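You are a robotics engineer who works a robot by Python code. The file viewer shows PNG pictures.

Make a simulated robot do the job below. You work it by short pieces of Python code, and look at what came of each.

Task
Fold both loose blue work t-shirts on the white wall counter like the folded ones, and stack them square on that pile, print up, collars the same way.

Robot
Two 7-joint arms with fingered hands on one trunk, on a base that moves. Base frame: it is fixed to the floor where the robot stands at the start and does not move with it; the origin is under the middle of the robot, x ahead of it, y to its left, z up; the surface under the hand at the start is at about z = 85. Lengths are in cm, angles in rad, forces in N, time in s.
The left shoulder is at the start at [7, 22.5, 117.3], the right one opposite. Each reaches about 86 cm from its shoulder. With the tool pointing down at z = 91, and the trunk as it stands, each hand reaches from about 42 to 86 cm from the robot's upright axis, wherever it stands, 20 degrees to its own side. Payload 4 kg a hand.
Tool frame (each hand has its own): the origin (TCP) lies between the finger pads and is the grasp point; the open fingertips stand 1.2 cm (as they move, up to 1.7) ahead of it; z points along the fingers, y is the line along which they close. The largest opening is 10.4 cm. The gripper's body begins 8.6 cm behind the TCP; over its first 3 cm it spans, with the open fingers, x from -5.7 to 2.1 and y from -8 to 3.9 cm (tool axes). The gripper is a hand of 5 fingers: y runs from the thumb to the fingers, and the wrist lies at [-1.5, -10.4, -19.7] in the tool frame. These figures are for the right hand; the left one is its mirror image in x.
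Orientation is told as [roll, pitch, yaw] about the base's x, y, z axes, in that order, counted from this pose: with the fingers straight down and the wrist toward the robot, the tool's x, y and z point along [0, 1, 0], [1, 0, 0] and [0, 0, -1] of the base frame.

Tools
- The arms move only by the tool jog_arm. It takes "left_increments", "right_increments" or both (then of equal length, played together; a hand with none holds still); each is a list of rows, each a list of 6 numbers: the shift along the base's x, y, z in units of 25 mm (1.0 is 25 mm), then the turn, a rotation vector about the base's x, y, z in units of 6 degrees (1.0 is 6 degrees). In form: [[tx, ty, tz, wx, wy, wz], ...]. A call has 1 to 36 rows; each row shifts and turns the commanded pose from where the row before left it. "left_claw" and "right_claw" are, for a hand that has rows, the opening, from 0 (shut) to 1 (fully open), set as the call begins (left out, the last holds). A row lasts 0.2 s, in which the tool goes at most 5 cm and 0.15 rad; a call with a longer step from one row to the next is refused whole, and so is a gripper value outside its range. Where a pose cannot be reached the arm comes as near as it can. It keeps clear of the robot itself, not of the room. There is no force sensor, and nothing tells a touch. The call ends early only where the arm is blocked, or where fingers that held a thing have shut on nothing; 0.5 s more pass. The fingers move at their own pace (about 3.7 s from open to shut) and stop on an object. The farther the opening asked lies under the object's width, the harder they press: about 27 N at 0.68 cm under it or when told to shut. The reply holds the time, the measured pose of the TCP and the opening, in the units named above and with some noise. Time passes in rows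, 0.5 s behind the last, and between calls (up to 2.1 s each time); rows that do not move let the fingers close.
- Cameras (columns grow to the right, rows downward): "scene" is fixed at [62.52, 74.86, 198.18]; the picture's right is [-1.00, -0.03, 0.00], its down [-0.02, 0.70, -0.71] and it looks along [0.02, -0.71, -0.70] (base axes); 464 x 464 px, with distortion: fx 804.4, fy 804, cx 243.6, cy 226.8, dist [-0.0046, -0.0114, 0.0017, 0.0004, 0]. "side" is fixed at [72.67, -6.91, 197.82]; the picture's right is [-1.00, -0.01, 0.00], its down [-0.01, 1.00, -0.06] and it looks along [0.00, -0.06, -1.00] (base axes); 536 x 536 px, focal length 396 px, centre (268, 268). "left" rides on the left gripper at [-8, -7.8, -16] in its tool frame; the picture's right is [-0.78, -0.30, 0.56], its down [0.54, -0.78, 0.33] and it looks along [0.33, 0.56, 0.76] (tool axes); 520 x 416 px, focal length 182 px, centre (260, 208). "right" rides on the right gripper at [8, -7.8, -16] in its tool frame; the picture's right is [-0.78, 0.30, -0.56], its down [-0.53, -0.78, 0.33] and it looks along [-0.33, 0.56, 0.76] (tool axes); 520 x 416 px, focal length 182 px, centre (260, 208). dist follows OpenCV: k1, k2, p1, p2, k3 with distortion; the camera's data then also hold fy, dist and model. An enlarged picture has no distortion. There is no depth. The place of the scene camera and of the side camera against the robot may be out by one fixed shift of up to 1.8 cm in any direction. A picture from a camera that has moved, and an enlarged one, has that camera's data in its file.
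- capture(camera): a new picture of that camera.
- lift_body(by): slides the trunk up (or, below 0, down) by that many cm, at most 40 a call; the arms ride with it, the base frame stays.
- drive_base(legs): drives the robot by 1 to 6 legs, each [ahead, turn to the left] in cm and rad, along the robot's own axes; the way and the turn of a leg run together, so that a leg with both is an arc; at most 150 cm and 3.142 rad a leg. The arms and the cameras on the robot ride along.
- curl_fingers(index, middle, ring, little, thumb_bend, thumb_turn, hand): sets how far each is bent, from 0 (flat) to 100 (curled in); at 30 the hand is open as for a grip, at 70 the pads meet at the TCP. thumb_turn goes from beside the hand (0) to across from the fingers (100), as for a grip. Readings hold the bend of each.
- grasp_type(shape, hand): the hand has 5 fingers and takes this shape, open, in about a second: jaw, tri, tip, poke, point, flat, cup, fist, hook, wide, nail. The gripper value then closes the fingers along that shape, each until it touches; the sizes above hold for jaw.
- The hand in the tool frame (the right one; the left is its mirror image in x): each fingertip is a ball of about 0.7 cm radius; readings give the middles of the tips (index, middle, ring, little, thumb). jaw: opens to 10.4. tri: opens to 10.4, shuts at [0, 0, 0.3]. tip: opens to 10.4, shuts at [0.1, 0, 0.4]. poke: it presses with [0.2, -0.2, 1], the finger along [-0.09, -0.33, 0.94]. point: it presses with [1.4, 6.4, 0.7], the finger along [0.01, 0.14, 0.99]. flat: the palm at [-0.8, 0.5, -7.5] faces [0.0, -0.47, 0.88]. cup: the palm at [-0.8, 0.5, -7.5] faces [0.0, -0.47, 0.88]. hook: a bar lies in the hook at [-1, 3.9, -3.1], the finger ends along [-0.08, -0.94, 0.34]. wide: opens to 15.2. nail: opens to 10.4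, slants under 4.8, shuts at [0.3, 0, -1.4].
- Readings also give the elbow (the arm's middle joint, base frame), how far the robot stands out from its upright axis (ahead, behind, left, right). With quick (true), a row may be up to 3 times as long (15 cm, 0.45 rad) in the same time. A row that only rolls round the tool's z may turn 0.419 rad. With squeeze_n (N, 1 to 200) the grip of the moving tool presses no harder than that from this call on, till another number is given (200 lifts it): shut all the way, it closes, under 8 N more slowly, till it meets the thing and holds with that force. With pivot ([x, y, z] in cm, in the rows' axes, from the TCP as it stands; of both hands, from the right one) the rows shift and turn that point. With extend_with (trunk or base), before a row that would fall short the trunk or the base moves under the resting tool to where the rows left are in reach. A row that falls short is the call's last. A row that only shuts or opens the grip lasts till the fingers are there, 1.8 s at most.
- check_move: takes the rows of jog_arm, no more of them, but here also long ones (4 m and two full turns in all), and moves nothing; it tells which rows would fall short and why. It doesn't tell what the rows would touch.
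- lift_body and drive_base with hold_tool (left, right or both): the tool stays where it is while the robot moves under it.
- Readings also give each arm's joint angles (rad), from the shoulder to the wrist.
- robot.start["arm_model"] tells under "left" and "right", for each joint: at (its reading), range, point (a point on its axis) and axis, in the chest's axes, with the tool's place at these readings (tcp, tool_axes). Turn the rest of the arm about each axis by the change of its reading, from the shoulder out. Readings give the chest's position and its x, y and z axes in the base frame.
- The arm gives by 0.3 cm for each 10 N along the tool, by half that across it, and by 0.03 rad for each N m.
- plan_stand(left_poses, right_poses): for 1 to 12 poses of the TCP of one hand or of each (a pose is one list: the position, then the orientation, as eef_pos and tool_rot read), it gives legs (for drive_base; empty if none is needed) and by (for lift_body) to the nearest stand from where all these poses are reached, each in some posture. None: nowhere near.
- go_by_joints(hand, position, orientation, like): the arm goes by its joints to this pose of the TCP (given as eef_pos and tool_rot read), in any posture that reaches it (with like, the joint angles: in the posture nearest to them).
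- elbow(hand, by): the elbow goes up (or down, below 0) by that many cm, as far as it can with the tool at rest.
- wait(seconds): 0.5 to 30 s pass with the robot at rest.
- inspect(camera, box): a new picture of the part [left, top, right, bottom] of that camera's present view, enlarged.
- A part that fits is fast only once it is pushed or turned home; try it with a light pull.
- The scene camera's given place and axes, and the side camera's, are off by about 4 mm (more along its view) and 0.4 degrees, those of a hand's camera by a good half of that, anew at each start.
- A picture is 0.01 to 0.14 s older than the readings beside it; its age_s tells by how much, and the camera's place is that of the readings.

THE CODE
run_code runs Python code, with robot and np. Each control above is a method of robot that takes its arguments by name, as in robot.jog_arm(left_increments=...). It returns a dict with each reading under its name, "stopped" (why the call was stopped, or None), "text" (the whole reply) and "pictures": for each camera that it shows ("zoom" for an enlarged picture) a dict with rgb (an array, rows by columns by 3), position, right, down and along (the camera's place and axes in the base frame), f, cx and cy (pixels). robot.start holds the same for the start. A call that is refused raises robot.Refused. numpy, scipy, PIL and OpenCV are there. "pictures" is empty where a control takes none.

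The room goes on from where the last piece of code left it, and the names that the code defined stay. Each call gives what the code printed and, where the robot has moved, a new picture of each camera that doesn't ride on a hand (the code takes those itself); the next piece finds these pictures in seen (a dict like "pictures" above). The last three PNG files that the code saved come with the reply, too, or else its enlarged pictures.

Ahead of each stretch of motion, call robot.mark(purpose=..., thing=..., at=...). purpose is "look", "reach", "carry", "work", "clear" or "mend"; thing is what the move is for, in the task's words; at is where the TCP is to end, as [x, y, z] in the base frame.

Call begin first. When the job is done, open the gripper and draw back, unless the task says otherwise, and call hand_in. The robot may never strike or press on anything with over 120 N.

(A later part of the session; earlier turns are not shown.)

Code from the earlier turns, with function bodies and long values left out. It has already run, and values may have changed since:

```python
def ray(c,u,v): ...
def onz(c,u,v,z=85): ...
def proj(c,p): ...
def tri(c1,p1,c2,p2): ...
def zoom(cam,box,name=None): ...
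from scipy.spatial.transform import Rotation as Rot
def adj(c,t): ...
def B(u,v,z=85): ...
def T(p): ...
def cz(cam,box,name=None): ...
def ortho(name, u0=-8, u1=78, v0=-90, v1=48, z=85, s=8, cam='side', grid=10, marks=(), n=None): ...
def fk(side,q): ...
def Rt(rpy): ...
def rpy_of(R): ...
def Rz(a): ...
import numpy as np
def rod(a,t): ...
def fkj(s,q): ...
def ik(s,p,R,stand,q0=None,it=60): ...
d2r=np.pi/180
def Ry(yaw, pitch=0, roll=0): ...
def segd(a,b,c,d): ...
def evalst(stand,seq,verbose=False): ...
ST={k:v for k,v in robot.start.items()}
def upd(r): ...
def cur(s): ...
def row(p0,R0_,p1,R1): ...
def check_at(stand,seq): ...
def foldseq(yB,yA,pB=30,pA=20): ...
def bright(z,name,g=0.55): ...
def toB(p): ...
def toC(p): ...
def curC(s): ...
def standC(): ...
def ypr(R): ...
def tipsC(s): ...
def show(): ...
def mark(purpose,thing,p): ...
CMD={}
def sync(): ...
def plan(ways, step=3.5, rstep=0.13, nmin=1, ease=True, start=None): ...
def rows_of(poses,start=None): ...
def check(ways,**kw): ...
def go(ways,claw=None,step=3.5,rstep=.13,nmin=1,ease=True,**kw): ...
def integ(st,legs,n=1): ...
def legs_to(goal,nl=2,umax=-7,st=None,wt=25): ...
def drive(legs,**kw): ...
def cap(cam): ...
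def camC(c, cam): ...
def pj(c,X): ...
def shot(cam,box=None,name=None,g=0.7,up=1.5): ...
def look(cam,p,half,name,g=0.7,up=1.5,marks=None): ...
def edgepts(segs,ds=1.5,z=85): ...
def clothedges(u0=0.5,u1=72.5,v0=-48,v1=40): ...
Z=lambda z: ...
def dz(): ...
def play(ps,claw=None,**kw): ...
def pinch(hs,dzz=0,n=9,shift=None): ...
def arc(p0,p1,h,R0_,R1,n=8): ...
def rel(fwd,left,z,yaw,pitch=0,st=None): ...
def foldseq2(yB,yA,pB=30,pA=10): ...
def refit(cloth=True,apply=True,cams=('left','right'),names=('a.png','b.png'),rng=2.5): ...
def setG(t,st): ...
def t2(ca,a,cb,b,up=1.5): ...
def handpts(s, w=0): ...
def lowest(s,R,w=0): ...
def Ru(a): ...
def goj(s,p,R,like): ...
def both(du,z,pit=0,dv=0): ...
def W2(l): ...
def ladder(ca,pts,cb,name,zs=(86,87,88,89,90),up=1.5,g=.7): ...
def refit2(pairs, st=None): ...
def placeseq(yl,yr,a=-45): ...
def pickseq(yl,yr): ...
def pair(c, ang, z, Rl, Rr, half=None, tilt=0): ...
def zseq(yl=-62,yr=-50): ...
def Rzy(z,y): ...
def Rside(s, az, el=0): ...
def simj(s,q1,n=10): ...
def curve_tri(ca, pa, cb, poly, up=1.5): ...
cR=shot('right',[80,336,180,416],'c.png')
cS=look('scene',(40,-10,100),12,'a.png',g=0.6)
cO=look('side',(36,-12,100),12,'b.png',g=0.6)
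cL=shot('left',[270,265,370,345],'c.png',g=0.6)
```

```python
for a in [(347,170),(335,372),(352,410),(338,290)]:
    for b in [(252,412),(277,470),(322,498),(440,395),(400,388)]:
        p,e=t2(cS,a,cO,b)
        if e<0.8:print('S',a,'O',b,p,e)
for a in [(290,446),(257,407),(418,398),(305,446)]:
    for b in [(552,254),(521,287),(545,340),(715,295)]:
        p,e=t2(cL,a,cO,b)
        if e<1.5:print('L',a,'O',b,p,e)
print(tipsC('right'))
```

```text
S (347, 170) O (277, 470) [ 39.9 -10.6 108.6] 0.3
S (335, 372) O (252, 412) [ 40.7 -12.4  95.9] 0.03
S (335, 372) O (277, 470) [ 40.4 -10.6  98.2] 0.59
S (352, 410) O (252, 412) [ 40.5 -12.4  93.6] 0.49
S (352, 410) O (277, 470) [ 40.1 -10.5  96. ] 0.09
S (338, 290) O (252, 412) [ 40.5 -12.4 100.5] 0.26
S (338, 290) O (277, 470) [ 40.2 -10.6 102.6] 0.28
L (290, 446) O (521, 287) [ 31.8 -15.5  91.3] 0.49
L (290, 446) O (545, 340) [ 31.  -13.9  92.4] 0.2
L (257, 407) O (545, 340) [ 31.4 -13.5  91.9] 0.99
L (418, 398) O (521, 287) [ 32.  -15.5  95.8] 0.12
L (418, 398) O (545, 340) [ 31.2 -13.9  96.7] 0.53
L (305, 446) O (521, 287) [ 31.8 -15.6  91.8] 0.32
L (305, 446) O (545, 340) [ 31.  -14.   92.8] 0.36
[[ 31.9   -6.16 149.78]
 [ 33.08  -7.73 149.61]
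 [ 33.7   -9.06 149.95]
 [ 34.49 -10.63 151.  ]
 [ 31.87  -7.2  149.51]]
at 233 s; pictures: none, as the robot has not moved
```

```python
am=robot.start['arm_model']
print({s:[np.round(j['range'],2).tolist() for j in am[s]['joints']] if 'joints' in am[s] else am[s].keys() for s in am})
for z in (150,158):
  for az,el in [(30,40),(15,40),(0,40),(15,55),(30,55),(10,25)]:
    R1=Rside('right',az,el)
    t=check({'right':[((32,-5,z),R1)]})
    print(z,az,el,t[:260].replace('\n',' | '))
```

```text
{'left': dict_keys(['at', 'range', 'point', 'axis', 'slides', 'tcp', 'tool_axes']), 'right': dict_keys(['at', 'range', 'point', 'axis', 'slides', 'tcp', 'tool_axes'])}
150 30 40 every row is in reach
150 15 40 every row is in reach
150 0 40 right hand would fall short: row 17 (row 17: the arm would meet the robot's body; short by 0.1 cm and 0.122 rad; the last pose is in reach with the trunk moved by 10.0 cm; with extend_with the robot looks for a place from which the rows are in reach)
150 15 55 right hand would fall short: row 16, 17 (row 16: the arm would meet the robot's body; short by 0.1 cm and 0.087 rad; the last pose is in reach with the trunk moved by 10.0 cm; with extend_with the robot looks for a place from which the rows are in reach)
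150 30 55 every row is in reach
150 10 25 every row is in reach
158 30 40 every row is in reach
158 15 40 right hand would fall short: row 15, 16 (row 15: the arm would meet the robot's body; short by 0.3 cm and 0.07 rad; the last pose is in reach with the trunk moved by 10.0 cm; with extend_with the robot looks for a place from which the rows are in reach)
158 0 40 right hand would fall short: row 15, 16, 17, 18 (row 15: the arm would meet the robot's body; short by 0.3 cm and 0.087 rad; the last pose is in reach with the trunk moved by 15.0 cm; with extend_with the robot looks for a place from which the rows are in reac
158 15 55 right hand would fall short: row 14, 15, 16, 17 (row 14: the arm would meet the robot's body; short by 0.5 cm and 0.122 rad; the last pose is in reach with the trunk moved by 15.0 cm; with extend_with the robot looks for a place from which the rows are in reac
158 30 55 right hand would fall short: row 13, 14, 15 (row 13: the arm would meet the robot's body; short by 0.3 cm and 0.07 rad; the last pose is in reach with the trunk moved by 15.0 cm; with extend_with the robot looks for a place from which the rows are in reach)
158 10 25 every row is in reach
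at 233 s; pictures: scene, side
```

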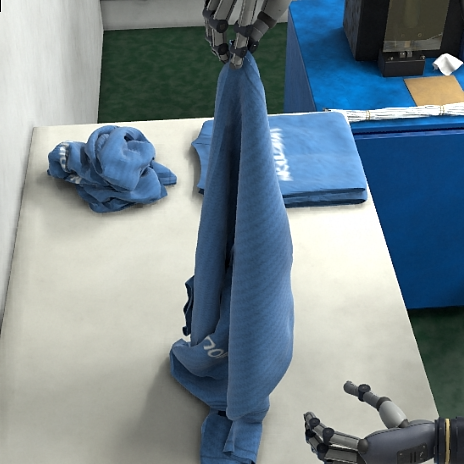

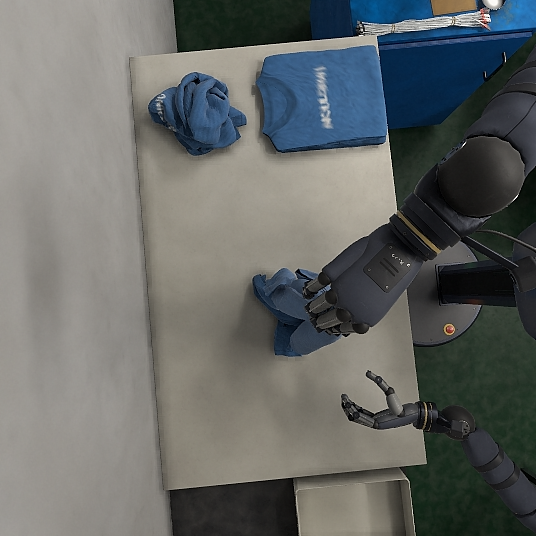

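```python
w={'right':[((36,-8,156),Rside('right',20,40))]}
t=check(w);print(t)
if 'every row' in t:
    mark('work','blue t-shirt',(36,-8,156))
    go(w,rstep=0.11)
    show()
    cS=shot('scene',[150,200,414,464],'a.png')
    cL=shot('left',None,'b.png')
    cO=look('side',(33,-6,105),22,'c.png')
```

```text
every row is in reach
t 236.9 stopped None stand [-29.9   -6.93  -0.71 126.36]
  left [ 21.    11.95 107.99] [ 37.85  -0.17 -80.1 ] w 5.88 q [0.162, 1.197, -0.684, 2.335, -0.496, -0.707, 3.0]
  right [ 36.07  -8.01 155.95] [-70.04  -0.17  50.19] w 0.0 q [2.429, -0.216, -1.815, 0.464, 1.436, -1.583, 2.039]
at 238 s; pictures: scene, side, a.png, b.png, c.png
```

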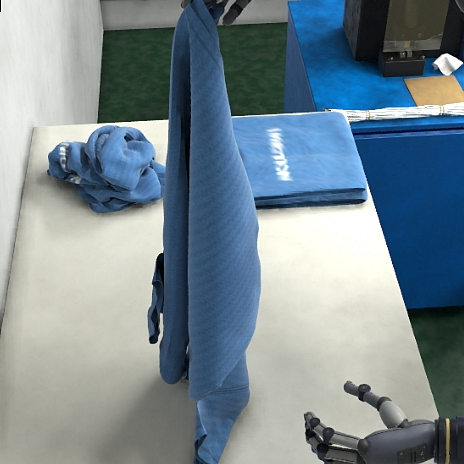

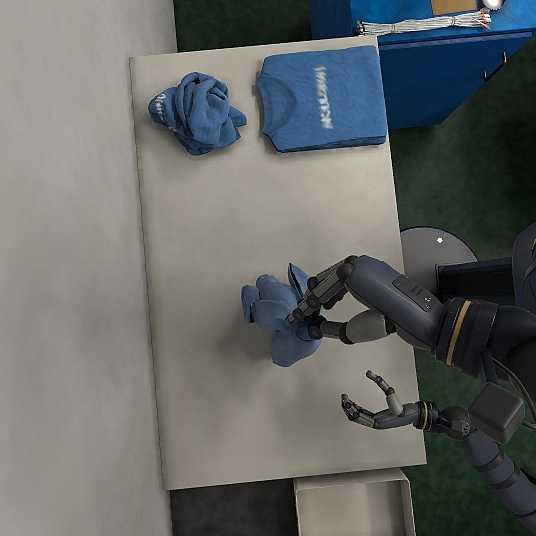

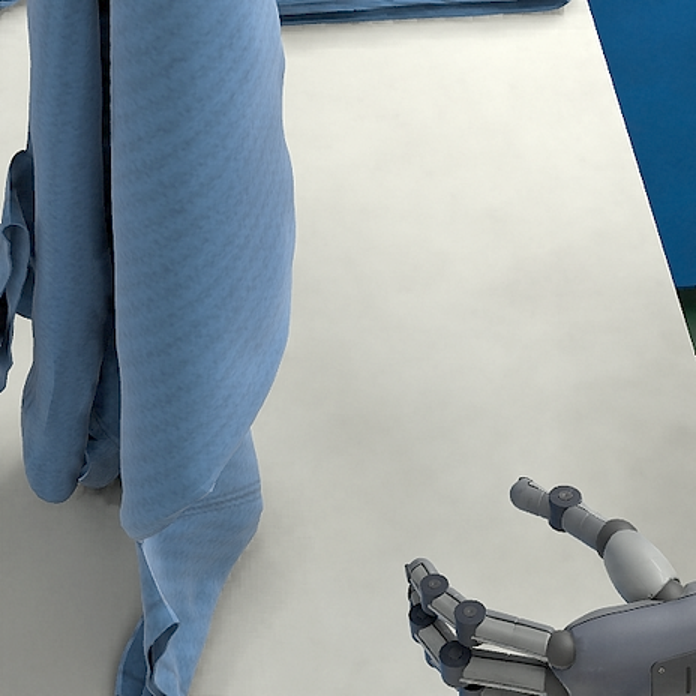

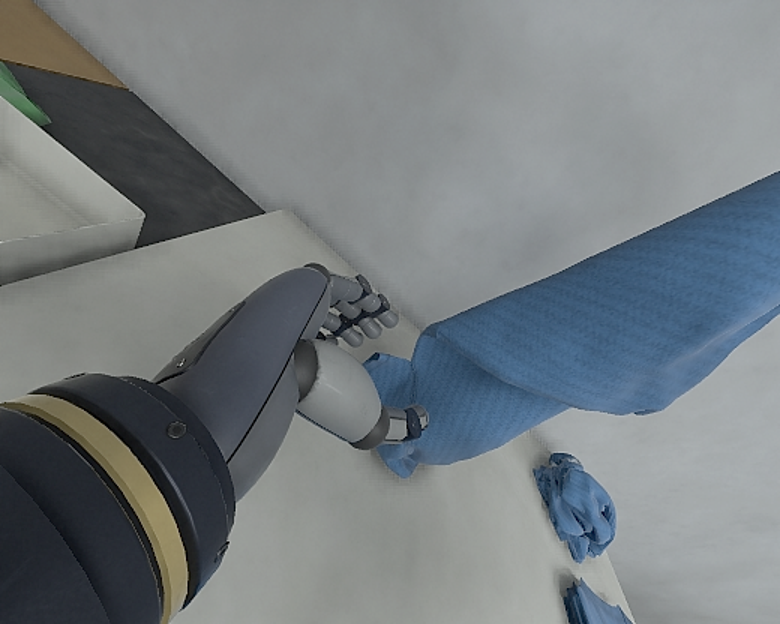

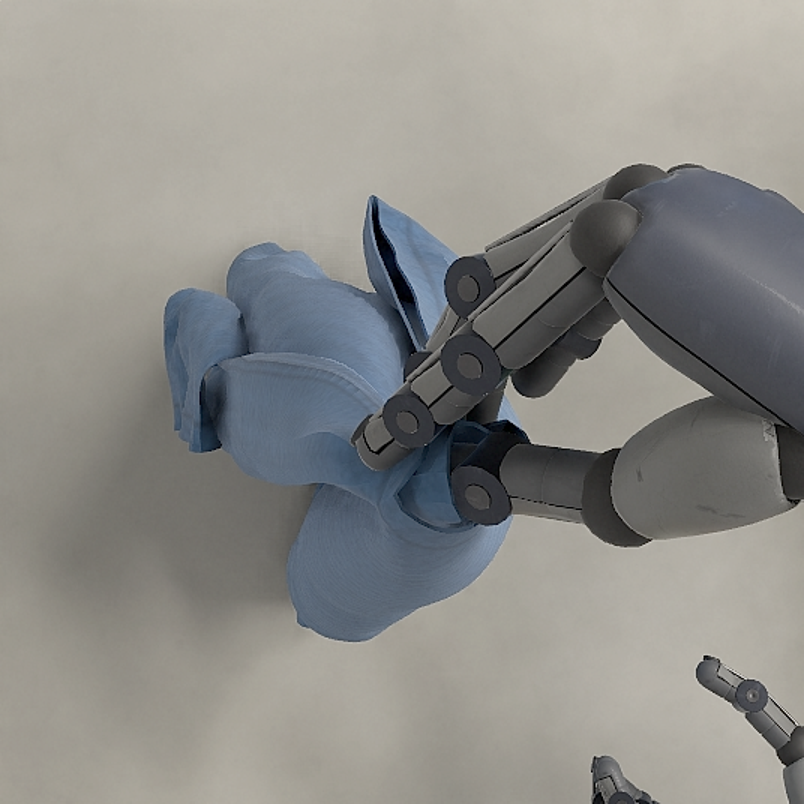

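```python
cO=look('side',(33,-15,110),9,'a.png',g=0.6)
cL=shot('left',[360,200,500,312],'b.png',g=0.6)
cR=shot('right',None,'c.png')
```

```text
at 239 s; pictures: a.png, b.png, c.png
```

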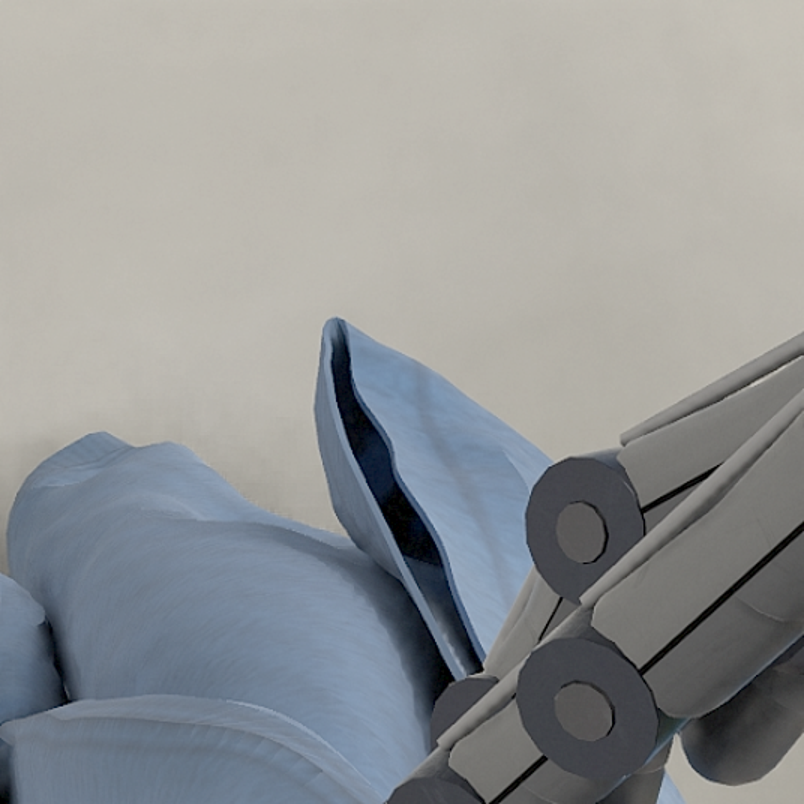

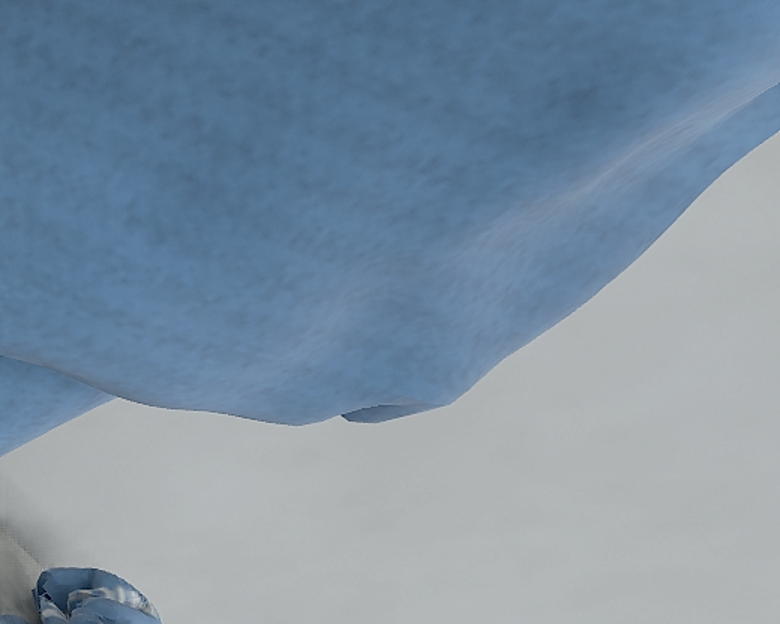

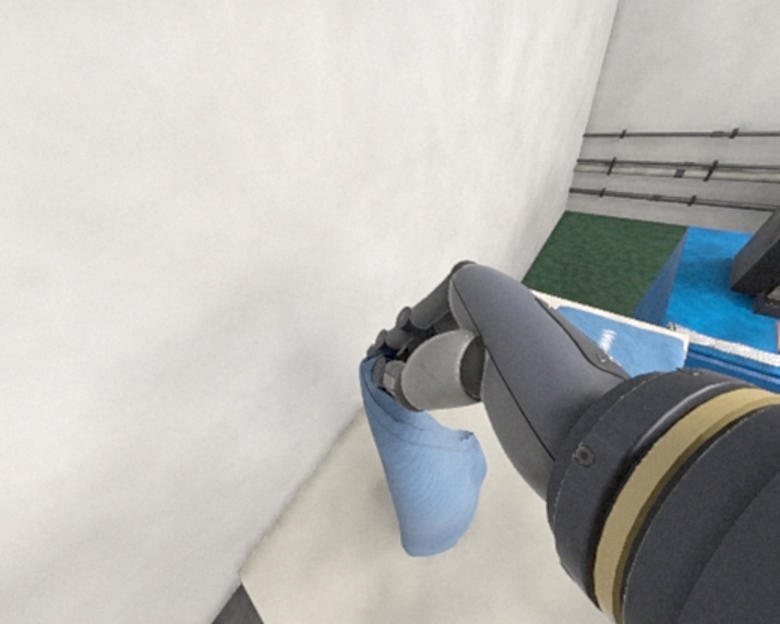

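```python
for b in [(342,415),(375,422),(450,404),(300,425)]:
    print(b,t2(cO,(335,320),cL,b))
cR=shot('right',[260,250,350,322],'c.png',g=0.8)
print(np.round(cR['position'],1))
for px in [(335,320),(395,470),(440,550),(480,670),(440,375),(550,460)]:
    print(px,[np.round(onz(cO,px[0]/1.5,px[1]/1.5,z),1) for z in (105,110,115,120)])
```

```text
(342, 415) (array([ 34.5, -16.9, 116. ]), np.float64(0.6))
(375, 422) (array([ 34.3, -17. , 116.6]), np.float64(1.14))
(450, 404) (array([ 34.3, -17. , 118.5]), np.float64(1.55))
(300, 425) (array([ 34.5, -16.9, 114.8]), np.float64(0.34))
[ 26.6  -3.1 172.2]
(335, 320) [array([ 34.1, -17.5, 105. ]), array([ 34.4, -17.1, 110. ]), array([ 34.7, -16.8, 115. ]), array([ 35. , -16.5, 120. ])]
(395, 470) [array([ 33. , -13.8, 105. ]), array([ 33.4, -13.6, 110. ]), array([ 33.7, -13.5, 115. ]), array([ 34.1, -13.4, 120. ])]
(440, 550) [array([ 32.1, -11.8, 105. ]), array([ 32.5, -11.8, 110. ]), array([ 32.9, -11.7, 115. ]), array([ 33.3, -11.7, 120. ])]
(480, 670) [array([ 31.5,  -8.9, 105. ]), array([ 31.9,  -9. , 110. ]), array([ 32.3,  -9.1, 115. ]), array([ 32.8,  -9.3, 120. ])]
(440, 375) [array([ 31.7, -15.9, 105. ]), array([ 32.2, -15.7, 110. ]), array([ 32.6, -15.4, 115. ]), array([ 33. , -15.2, 120. ])]
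(550, 460) [array([ 29.3, -13.7, 105. ]), array([ 29.9, -13.5, 110. ]), array([ 30.4, -13.4, 115. ]), array([ 31. , -13.3, 120. ])]
at 239 s; pictures: c.png
```

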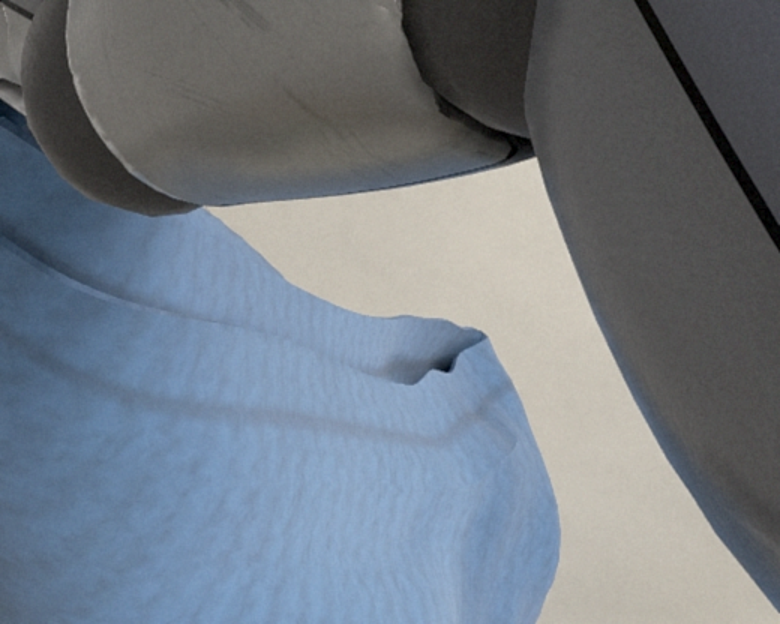

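```python
print(t2(cO,(335,320),cR,(485,333)), t2(cL,(342,415),cR,(485,333)), t2(cL,(300,425),cR,(485,333)))
for px in [(450,370),(410,384),(300,345),(150,305),(0,235)]:
    try:print(px,curve_tri(cR,px,cO,[(345,330),(358,400),(395,470),(440,550),(480,670),(500,720)]))
    except Exception as e:print(e)
for px in [(560,535),(540,620),(520,400)]:
    for b in [(450,404),(300,425),(200,412),(510,352),(620,270)]:
        p,e=t2(cR,px,cL,b)
        if e<1.0:print(px,b,p,e)
```

```text
(array([ 34.6, -16.9, 114.9]), np.float64(0.27)) (array([ 34.2, -16.8, 116. ]), np.float64(0.29)) (array([ 34.5, -17. , 114.9]), np.float64(0.08))
(450, 370) (array([ 34.4, -14.7, 118. ]), np.float64(0.2))
(410, 384) (array([ 34. , -12.1, 125.9]), np.float64(0.3))
(300, 345) (array([ 34.2,  -9.1, 138.2]), np.float64(0.6))
(150, 305) (array([ 35.6,  -7.3, 143.2]), np.float64(147.5))
(0, 235) (array([ 36.6,  -6.2, 148.2]), np.float64(278.6))
(560, 535) (450, 404) [ 29.7 -12.3 118.6] 0.06
(560, 535) (300, 425) [ 30.3 -12.6 115.4] 0.9
(560, 535) (510, 352) [ 29.8 -11.9 120.4] 0.43
(540, 620) (300, 425) [ 29.4 -10.5 115.5] 0.18
(540, 620) (510, 352) [ 29.  -10.  120.3] 0.54
(540, 620) (620, 270) [ 29.1  -9.5 123.1] 0.07
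(520, 400) (450, 404) [ 32.1 -15.1 118.6] 0.45
(520, 400) (300, 425) [ 32.9 -15.5 115.1] 0.58
(520, 400) (510, 352) [ 32.1 -14.5 120.6] 0.09
(520, 400) (620, 270) [ 32.  -13.6 123.7] 0.75
at 239 s; pictures: none, as the robot has not moved
```

```python
print(np.round(am['left']['range'],2))
G=np.array([32.6,-14.8,117.3])
def Rroll(R,deg): return R@Rot.from_euler('z',deg*d2r).as_matrix()
for az,el,ro in [(-30,-45,0),(-45,-45,0),(-30,-30,0),(-45,-30,0),(-30,-45,20),(-45,-45,20),(-20,-60,0),(-45,-60,0),(-30,-45,-20)]:
    R1=Rroll(Rside('left',az,el),ro)
    pre=G-R1[:,2]*4+Z(-4)
    t=check({'left':[((24,-8,107),R1),(pre,R1),(G,R1)]})
    e,q,pts,tcp=ik('left',G,R1,standC())
    print(az,el,ro,np.round(R1[:,1],2),round(e,2),q,t[:230].replace('\n',' | '))
```

```text
[[-1.15  2.97]
 [-0.4   2.57]
 [-2.57  2.57]
 [ 0.03  2.51]
 [-2.86  2.86]
 [-2.01  2.01]
 [-3.    3.  ]]
Traceback (most recent call last):
  File "code100", line 7, in <module>
    t=check({'left':[((24,-8,107),R1),(pre,R1),(G,R1)]})
  File "code14", line 53, in check
    rw=rows_of(ps);r=robot.check_move(**{s+'_increments':rw[s] for s in rw})
  File "code14", line 43, in rows_of
    out={};Rg=Rz(G['th'])
                 ~^^^^^^
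IndexError: only integers, slices (`:`), ellipsis (`...`), numpy.newaxis (`None`) and integer or boolean arrays are valid indices
at 239 s; pictures: none, as the robot has not moved
```

```python
th_=0.138+0.71*d2r
G={'th':th_,'o':(np.array([3.99,-10.87,0])-Rz(th_)@[-29.9,-6.93,0])[:2]}
print(G);show();print({s:CMD[s][0] for s in CMD})
gp=np.array([32.6,-14.8,117.3])
for az,el,ro in [(-30,-45,0),(-45,-45,0),(-30,-30,0),(-45,-30,0),(-30,-45,20),(-45,-45,20),(-20,-60,0),(-45,-60,0),(-30,-45,-20)]:
    R1=Rroll(Rside('left',az,el),ro)
    pre=gp-R1[:,2]*4+Z(-4)
    t=check({'left':[((24,-8,107),R1),(pre,R1),(gp,R1)]})
    e,q,pts,tcp=ik('left',gp,R1,standC())
    print(az,el,ro,np.round(R1[:,1],2),round(e,2),q,t[:230].replace('\n',' | '))
```

```text
{'th': 0.15039183768915976, 'o': array([32.51,  0.46])}
t 236.9 stopped None stand [-29.9   -6.93  -0.71 126.36]
  left [ 21.    11.96 107.99] [ 37.85  -0.17 -80.1 ] w 5.88 q [0.162, 1.197, -0.684, 2.335, -0.496, -0.707, 3.0]
  right [ 36.07  -8.01 155.95] [-70.04  -0.17  50.19] w 0.0 q [2.429, -0.216, -1.815, 0.464, 1.436, -1.583, 2.039]
{'left': array([ 21.,  12., 108.]), 'right': array([ 36.,  -8., 156.])}
-30 -45 0 [0.5  0.87 0.  ] 15.62 [ 0.09 -0.34 -0.42  1.6  -1.64 -0.49  2.94] left hand would fall short: row 5, 6, 7, 8, 9 (row 5: the arm would meet the robot's body; short by 2.0 cm and 0.105 rad; another posture of the arm reaches the last pose; with extend_with the robot looks for a place from which th
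-45 -45 0 [0.71 0.71 0.  ] 0.02 [ 0.37 -0.34 -0.48  1.28  0.72  0.67  1.05] every row is in reach
-30 -30 0 [0.5  0.87 0.  ] 7.24 [ 0.21 -0.34 -0.48  1.56 -1.65 -0.62  2.94] left hand would fall short: row 5, 6, 7 (row 5: joint 7 at its end (1 is at the shoulder); short by 1.8 cm and 0.07 rad; the last pose is in reach with the trunk moved by -15.0 cm; with extend_with the robot looks for a place from
-45 -30 0 [0.71 0.71 0.  ] 2.34 [ 0.26 -0.34 -0.43  1.65 -1.41 -0.31  2.94] left hand would fall short: row 6, 7 (row 6: the arm would meet the robot's body; short by 3.0 cm and 0.122 rad; the last pose is in reach with the trunk moved by -5.0 cm; with extend_with the robot looks for a place from which th
-30 -45 20 [0.26 0.93 0.24] 16.05 [ 0.68  0.13 -1.18  1.41 -1.4  -1.44  2.94] left hand would fall short: row 9 (row 9: the arm would meet the robot's body; short by 1.6 cm and 0.087 rad; the last pose is in reach with the trunk moved by -25.0 cm; with extend_with the robot looks for a place from which the 
-45 -45 20 [0.49 0.84 0.24] 0.0 [ 0.48 -0.34 -0.48  1.06  0.56  0.97  0.96] every row is in reach
-20 -60 0 [ 0.34  0.94 -0.  ] 19.33 [ 0.35 -0.09 -0.73  1.54 -1.53 -1.06  2.94] left hand would fall short: row 10 (row 10: the arm would meet the robot's body; short by 1.7 cm and 0.105 rad; the last pose is in reach with the trunk moved by -15.0 cm; with extend_with the robot looks for a place from which th
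-45 -60 0 [ 0.71  0.71 -0.  ] 0.01 [ 0.56 -0.34 -0.58  0.94  0.73  1.08  1.32] left hand would fall short: row 12 (row 12: the arm would meet the robot's body; short by 3.2 cm and 0.0 rad; another posture of the arm reaches the last pose; with extend_with the robot looks for a place from which the rows are i
-30 -45 -20 [ 0.68  0.69 -0.24] 6.8 [ 0.25 -0.34 -0.46  1.71 -1.14 -0.43  2.94] left hand would fall short: row 6, 7, 8, 9 (row 6: the arm would meet the robot's body; short by 2.4 cm and 0.122 rad; another posture of the arm reaches the last pose; with extend_with the robot looks for a place from which the r
at 239 s; pictures: scene, side
```

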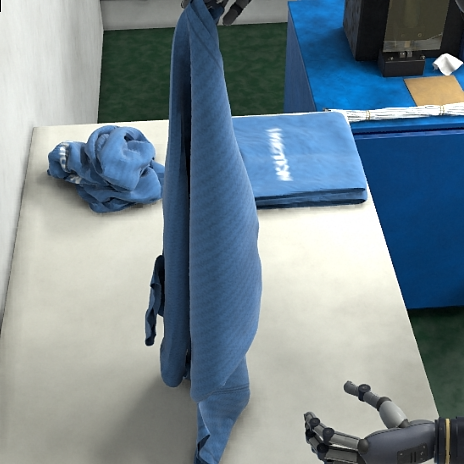

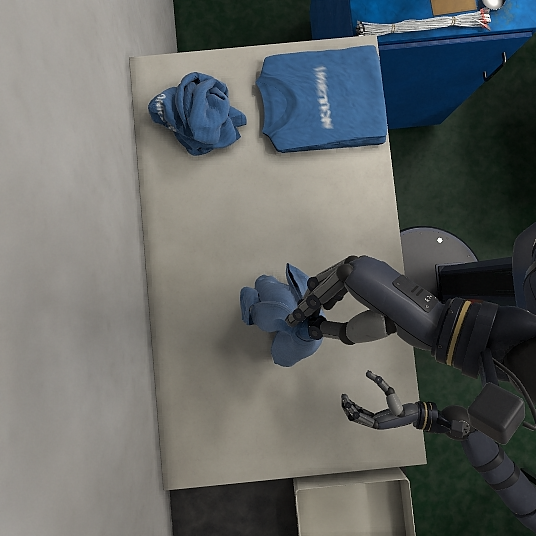

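```python
gp=np.array([32.9,-14.4,117.0]);RL=Rside('left',-45,-45)
pre=gp-RL[:,2]*2.5+Z(-4.5)
w={'left':[((23,-6,108),RL),(pre,RL)]}
def trace(s,w,st=None,q=None,every=1):
    st=st or standC();q=np.array(ST[s+'_joint angles']) if q is None else q
    f=lambda p:np.round(Rz(st[2])@p+[st[0],st[1],st[3]],1)
    for i,(p,R) in enumerate(plan(w)[s]):
        e,q,pts,tcp=ik(s,p,R,st,q)
        if i%every==0:print(np.round(p,1),round(e,1),q,'elb',f(pts[3]),'wr',f(pts[5]))
    return q
trace('left',{'left':w['left']+[(gp,RL)]})
print(check({'left':w['left']+[(gp,RL)]}))
print(ST['left_elbow'] if 'left_elbow' in ST else [k for k in ST])
```

```text
[ 21.   10.7 108. ] 0.0 [ 0.08  1.06 -0.61  2.31 -0.55 -0.69  2.94] elb [-19.2  43.7 109.5] wr [  0.5  19.7 108.7]
[ 21.1   8.3 108. ] 0.0 [-0.01  0.84 -0.54  2.27 -0.72 -0.63  2.94] elb [-20.8  39.4 103.6] wr [  0.5  16.9 106.1]
[ 21.2   5.8 108. ] 0.0 [-0.09  0.58 -0.45  2.2  -0.9  -0.49  2.94] elb [-23.2  32.8  98.2] wr [  0.8  13.8 103.6]
[ 21.4   3.4 108. ] 0.0 [-0.18  0.22 -0.31  2.11 -1.12 -0.22  2.94] elb [-26.6  22.2  94.2] wr [  1.4  10.6 101.2]
[ 21.7   1.1 108. ] 0.0 [-0.25 -0.31 -0.05  2.   -1.29  0.27  2.84] elb [-28.6   5.5  95.4] wr [ 2.2  7.2 99. ]
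[ 22.   -1.2 108. ] 0.0 [-0.22 -0.34 -0.1   1.88 -0.67  0.34  2.24] elb [-27.7   4.3  95.7] wr [ 3.3  3.7 96.8]
[ 22.5  -3.5 108. ] 0.0 [-0.17 -0.34 -0.17  1.73 -0.24  0.47  1.85] elb [-26.1   4.2  95.5] wr [ 4.7 -0.  94.9]
[ 22.9  -5.7 108. ] 0.0 [-0.09 -0.33 -0.25  1.57  0.03  0.65  1.65] elb [-23.6   4.3  95.3] wr [ 6.3 -3.8 93.2]
[ 24.8  -8.4 108.3] 0.0 [ 0.   -0.34 -0.29  1.46  0.14  0.7   1.54] elb [-20.8   3.9  95.5] wr [ 8.3 -6.6 93.3]
[ 27.5 -10.4 108.9] 0.0 [ 0.11 -0.34 -0.33  1.34  0.26  0.72  1.44] elb [-17.4   3.8  95.9] wr [11.  -8.6 93.9]
[ 30.3 -12.2 109.8] 0.0 [ 0.23 -0.34 -0.36  1.22  0.38  0.76  1.36] elb [-13.8   3.6  96.8] wr [ 13.8 -10.4  94.8]
[ 32.2 -13.7 112. ] 0.0 [ 0.32 -0.34 -0.41  1.17  0.51  0.75  1.26] elb [-11.2   3.5  97.7] wr [ 15.7 -11.9  97. ]
[ 32.8 -14.3 115.3] 0.0 [ 0.36 -0.34 -0.44  1.23  0.62  0.7   1.14] elb [-10.2   3.5  98.2] wr [ 16.3 -12.6 100.3]
[ 32.9 -14.4 117. ] 0.0 [ 0.37 -0.34 -0.46  1.27  0.68  0.67  1.08] elb [-9.9  3.4 98.3] wr [ 16.4 -12.7 102. ]
every row is in reach
[7.69, 42.7, 113.6]
at 239 s; pictures: scene, side
```

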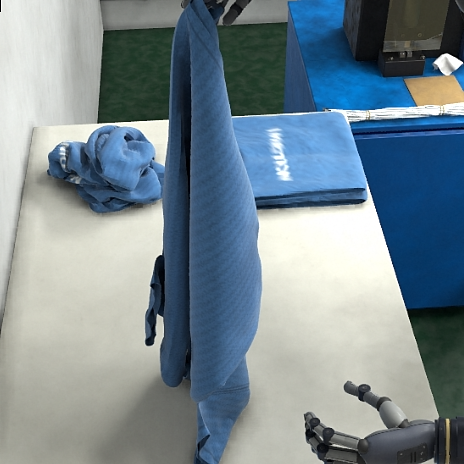

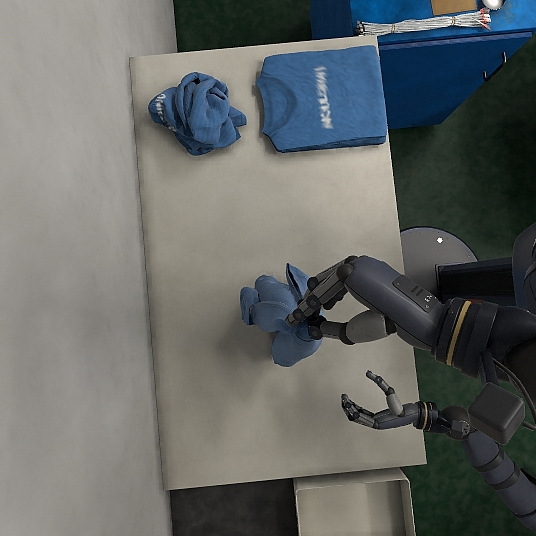

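```python
pre=np.array([31.3,-13.7,110.6])
w={'left':[((22,-6,111.5),RL),((26,-12.8,110.6),RL),(pre,RL)]}
t=check(w);print(t)
if 'every row' in t:
    mark('reach','blue t-shirt hem corner',gp)
    go(w,claw={'left':4.8},rstep=0.11)
    show()
    cL=look('left',gp,9,'a.png',marks=[gp,(34.5,-17,115)])
    cO=look('side',(33,-14,114),9,'b.png',g=0.6,marks=[gp,(34.5,-17,115)])
    cR=look('right',gp,10,'c.png',g=0.8,marks=[gp,(34.5,-17,115)])
    print(tipsC('left'))
```

```text
every row is in reach
t 245.2 stopped None stand [-29.9   -6.93  -0.71 126.41]
  left [ 31.33 -13.72 110.63] [  44.95   -0.23 -135.1 ] w 4.84 q [0.468, -0.094, -0.85, 1.176, 1.122, 1.011, 1.002]
  right [ 35.99  -7.94 155.89] [-70.04  -0.11  50.31] w 0.0 q [2.431, -0.209, -1.817, 0.483, 1.436, -1.581, 2.049]
[[ 33.47 -11.46 111.27]
 [ 34.28 -12.28 110.11]
 [ 34.95 -12.77 108.73]
 [ 35.34 -12.93 106.73]
 [ 29.15 -16.12 110.83]]
at 247 s; pictures: scene, side, a.png, b.png, c.png
```

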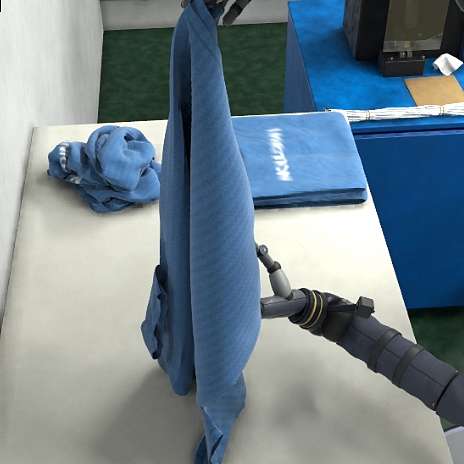

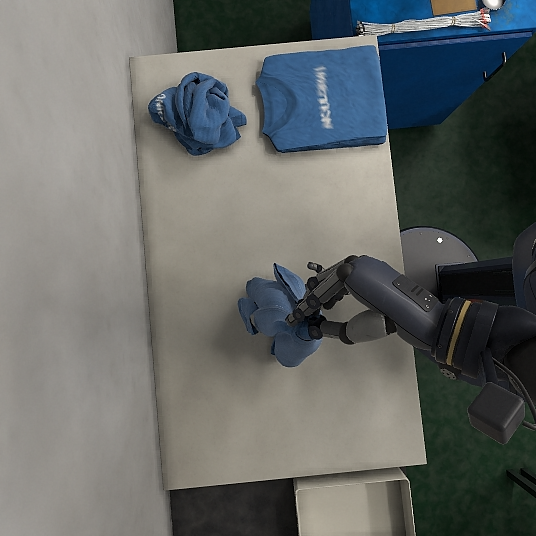

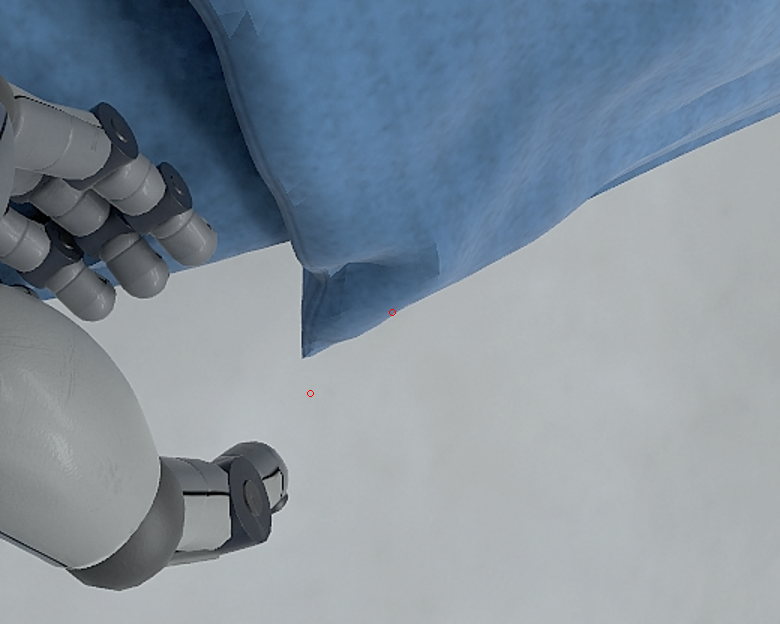

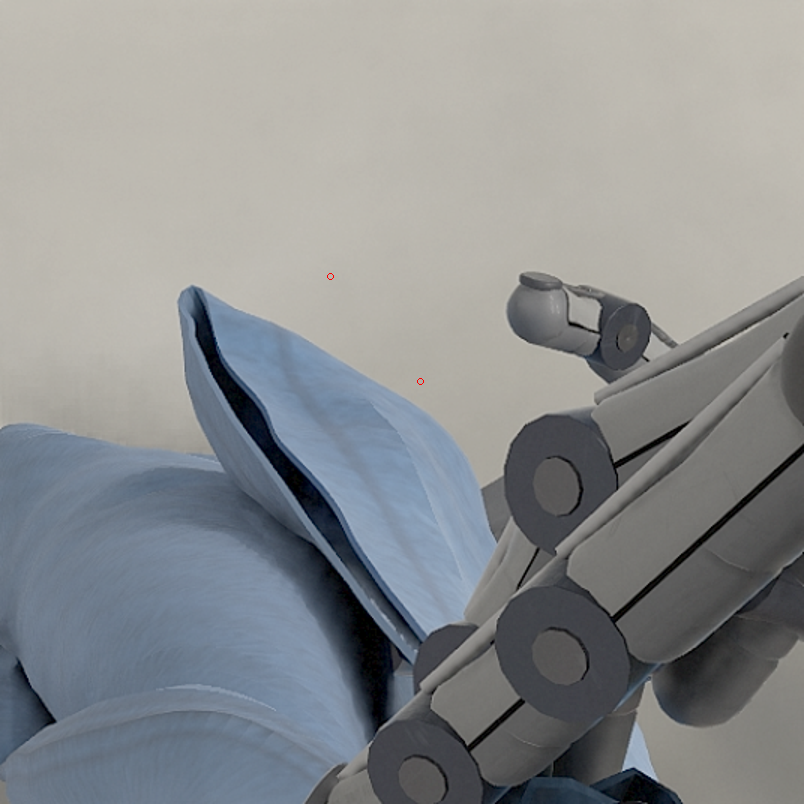

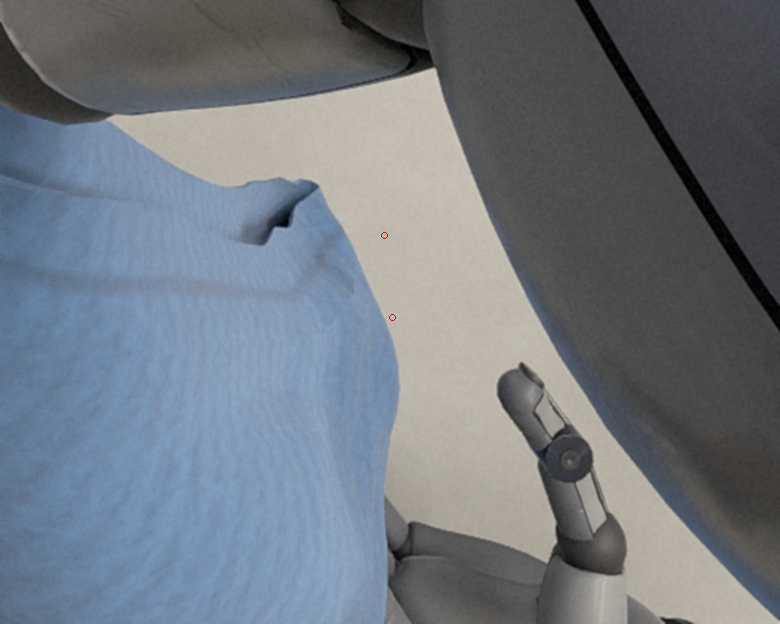

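```python
print(t2(cL,(303,357),cO,(193,288)),t2(cL,(303,357),cR,(317,185)),t2(cO,(193,288),cR,(317,185)))
print('thumb',t2(cO,(535,312),cR,(518,390)),t2(cL,(255,475),cO,(535,312)),tipsC('left')[4])
for px in [(302,300),(303,265),(290,235),(262,175),(235,110)]:
    print('seam',px,curve_tri(cL,px,cO,[(193,288),(250,318),(330,360),(415,405),(465,455),(490,530),(500,600)]))
for px in [(350,338),(440,287),(520,247),(590,197)]:
    print('hem',px,curve_tri(cL,px,cO,[(200,292),(220,360),(275,430),(345,530),(420,645)]))
```

```text
(array([ 37.6, -17. , 116.3]), np.float64(0.14)) (array([ 37. , -16.9, 116.1]), np.float64(0.13)) (array([ 37.4, -17.2, 114.5]), np.float64(0.4))
thumb (array([ 29.3, -16.2, 109.1]), np.float64(0.28)) (array([ 29.5, -16.1, 111. ]), np.float64(0.27)) [ 29.15 -16.12 110.83]
seam (302, 300) (array([ 32.3, -13.3, 113.9]), np.float64(0.6))
seam (303, 265) (array([ 31.6, -12.2, 113.7]), np.float64(0.8))
seam (290, 235) (array([ 31.4, -11.3, 113.3]), np.float64(0.6))
seam (262, 175) (array([ 31.2,  -9.7, 112.6]), np.float64(0.7))
seam (235, 110) (array([ 31.2,  -8. , 112. ]), np.float64(61.7))
hem (350, 338) (array([ 37.5, -16.7, 118.1]), np.float64(1.5))
hem (440, 287) (array([ 37.4, -15.5, 121.9]), np.float64(0.8))
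hem (520, 247) (array([ 37.2, -14.6, 125.4]), np.float64(0.1))
hem (590, 197) (array([ 36.4, -12.9, 127.8]), np.float64(0.2))
at 247 s; pictures: none, as the robot has not moved
```

```python
RL=Rside('left',-30,-45)
gp=np.array([35.2,-15.1,117.2]);pre=np.array([34.2,-14.7,111.9])
print(check({'left':[(pre,RL),(gp,RL)]}))
w={'left':[(pre,RL)]}
t=check(w)
if 'every row' in t:
    go(w,claw={'left':5.8},rstep=0.08,nmin=4)
    show()
    cL=look('left',gp,9,'a.png',marks=[gp,(37.4,-17,116)])
    cO=look('side',(35,-14,114),9,'b.png',g=0.6,marks=[gp,(37.4,-17,116)])
    print(tipsC('left'))
```

```text
every row is in reach
t 249.9 stopped None stand [-29.9   -6.93  -0.71 126.39]
  left [ 34.15 -14.73 111.88] [  59.85   -0.11 -135.22] w 5.64 q [0.923, -0.14, -1.532, 0.885, 1.932, 1.609, 0.876]
  right [ 36.04  -7.94 155.86] [-70.04  -0.11  50.31] w 0.0 q [2.431, -0.211, -1.817, 0.482, 1.436, -1.581, 2.049]
[[ 35.78 -11.56 112.55]
 [ 36.92 -12.18 111.4 ]
 [ 37.61 -12.55 109.94]
 [ 38.01 -12.45 108.06]
 [ 32.4  -18.   112.09]]
at 251 s; pictures: scene, side, a.png, b.png
```

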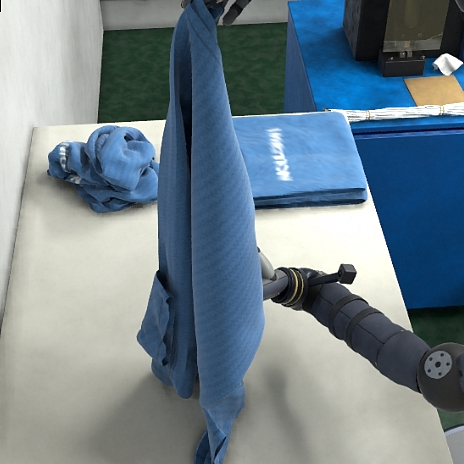

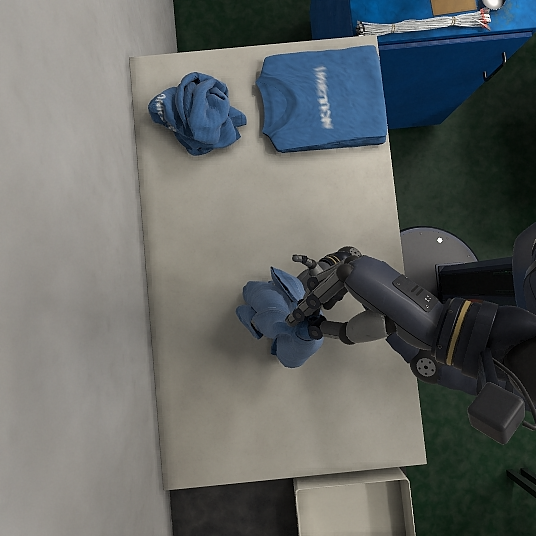

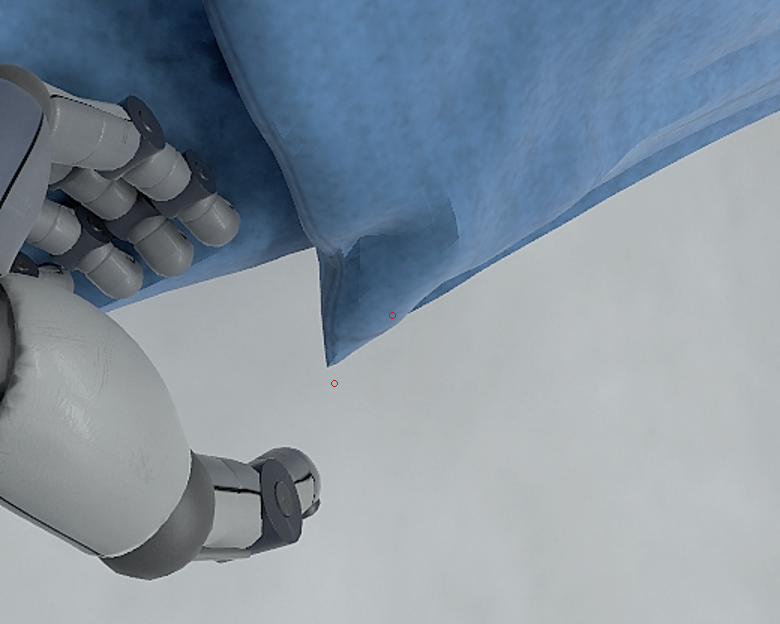

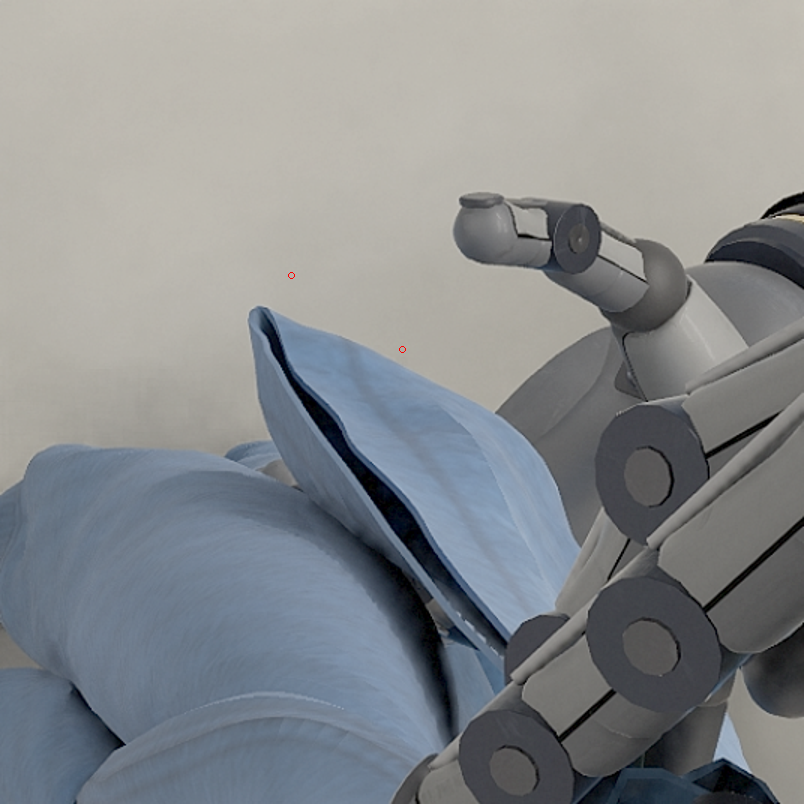

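```python
print(t2(cL,(329,366),cO,(260,308)))
gp=np.array([35.8,-14.6,117.4])
w={'left':[((34.7,-14.5,114.5),RL),(gp,RL)]}
t=check(w);print(t)
if 'every row' in t:
    go(w,nmin=4)
    show()
    cL=look('left',gp,9,'a.png',marks=[gp])
    cO=look('side',(35,-14,114),9,'b.png',g=0.6,marks=[gp])
    print(tipsC('left'))
```

```text
(array([ 38.1, -16.5, 116.2]), np.float64(0.23))
every row is in reach
t 251.9 stopped None stand [-29.9   -6.93  -0.71 126.37]
  left [ 35.79 -14.68 117.4 ] [  59.79   -0.11 -135.1 ] w 5.64 q [1.011, -0.099, -1.491, 0.998, 1.981, 1.566, 0.775]
  right [ 36.06  -7.96 155.88] [-70.04  -0.11  50.31] w 0.0 q [2.431, -0.211, -1.817, 0.478, 1.436, -1.581, 2.046]
[[ 37.42 -11.51 118.07]
 [ 38.56 -12.13 116.92]
 [ 39.25 -12.5  115.45]
 [ 39.65 -12.4  113.58]
 [ 34.04 -17.94 117.61]]
at 253 s; pictures: scene, side, a.png, b.png
```

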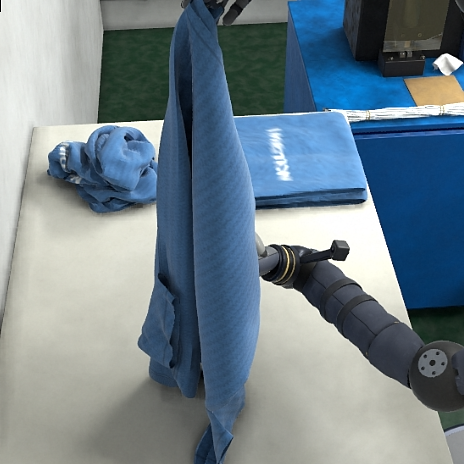

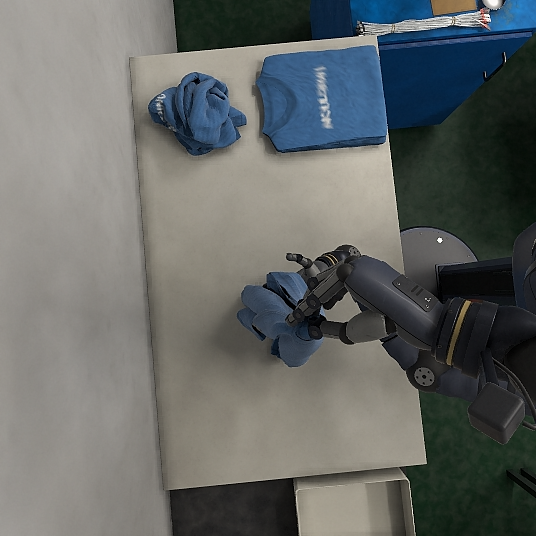

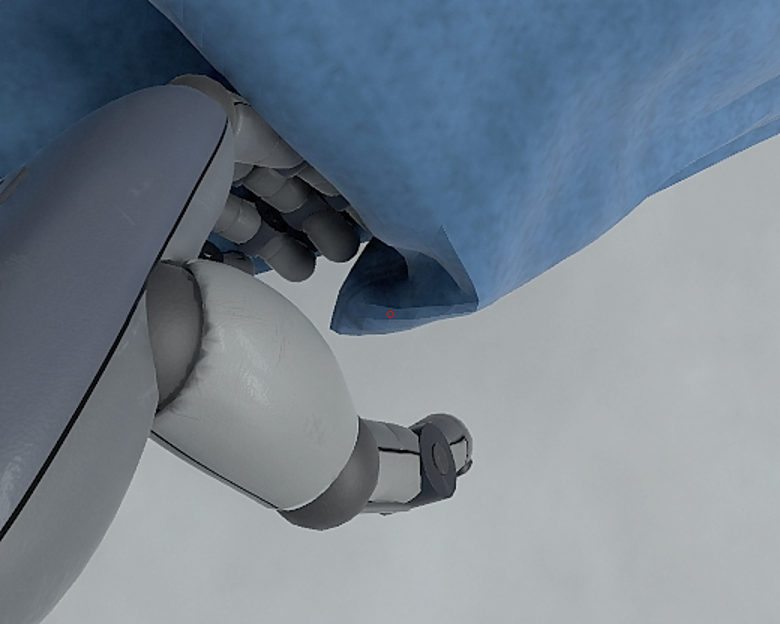

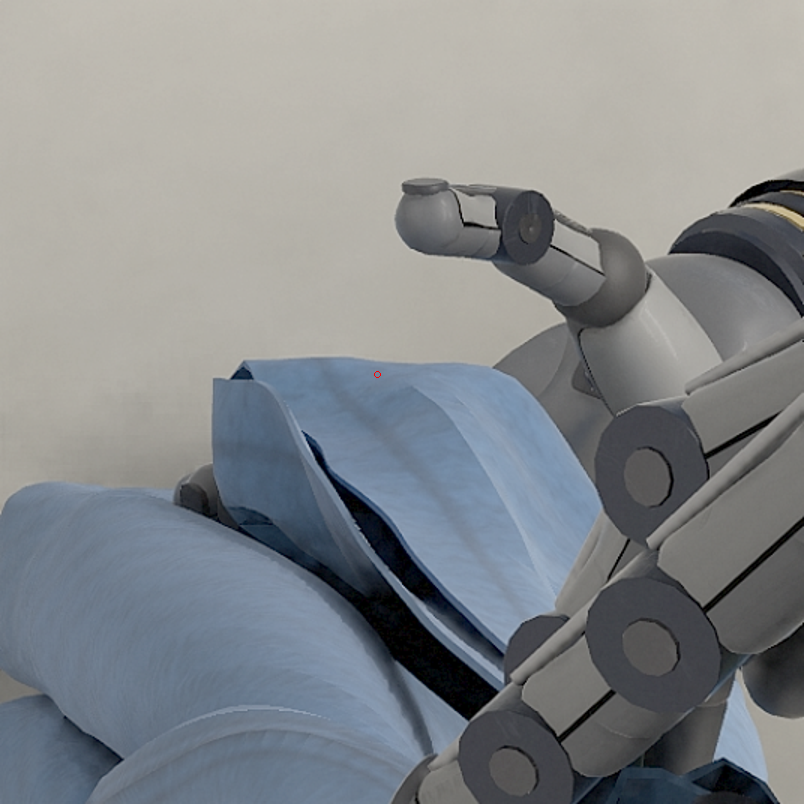

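```python
for a in [(332,330),(355,335),(478,308),(445,228),(372,238),(408,278),(335,295)]:
    for b in [(245,361),(214,380),(330,357),(490,367),(412,385),(520,382),(215,480),(240,527)]:
        p,e=t2(cL,a,cO,b)
        if e<0.35:print(a,b,p,e,'tool',np.round(RL.T@(p-gp),1))
cR=look('right',gp,8,'c.png',g=0.8,marks=[gp])
cL2=look('left',gp,4.5,'a.png',g=0.5,marks=[gp])
```

```text
(332, 330) (245, 361) [ 38.6 -15.1 116.2] 0.26 tool [2.7 1.  1. ]
(332, 330) (214, 380) [ 39.3 -14.9 116.4] 0.16 tool [3.  1.5 1.5]
(332, 330) (490, 367) [ 33.2 -14.5 115.1] 0.2 tool [-0.  -1.2 -3.3]
(332, 330) (412, 385) [ 35.  -14.5 115.5] 0.22 tool [ 0.8 -0.3 -1.9]
(332, 330) (520, 382) [ 32.5 -14.3 115. ] 0.12 tool [-0.4 -1.4 -3.8]
(355, 335) (245, 361) [ 38.6 -15.2 116.9] 0.08 tool [2.3 0.9 1.6]
(355, 335) (330, 357) [ 36.8 -15.1 116.5] 0.06 tool [1.4 0.1 0.2]
(355, 335) (490, 367) [ 33.2 -14.6 115.6] 0.06 tool [-0.3 -1.3 -2.9]
(478, 308) (245, 361) [ 38.6 -15.1 121.4] 0.29 tool [-0.9  1.   4.7]
(478, 308) (330, 357) [ 36.9 -15.  120.6] 0.14 tool [-1.4  0.2  3.1]
(478, 308) (490, 367) [ 33.5 -14.6 119.1] 0.22 tool [-2.6 -1.1 -0.2]
(445, 228) (215, 480) [ 39.5 -12.5 121.1] 0.29 tool [-1.1  3.7  4.1]
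at 253 s; pictures: c.png, a.png
```

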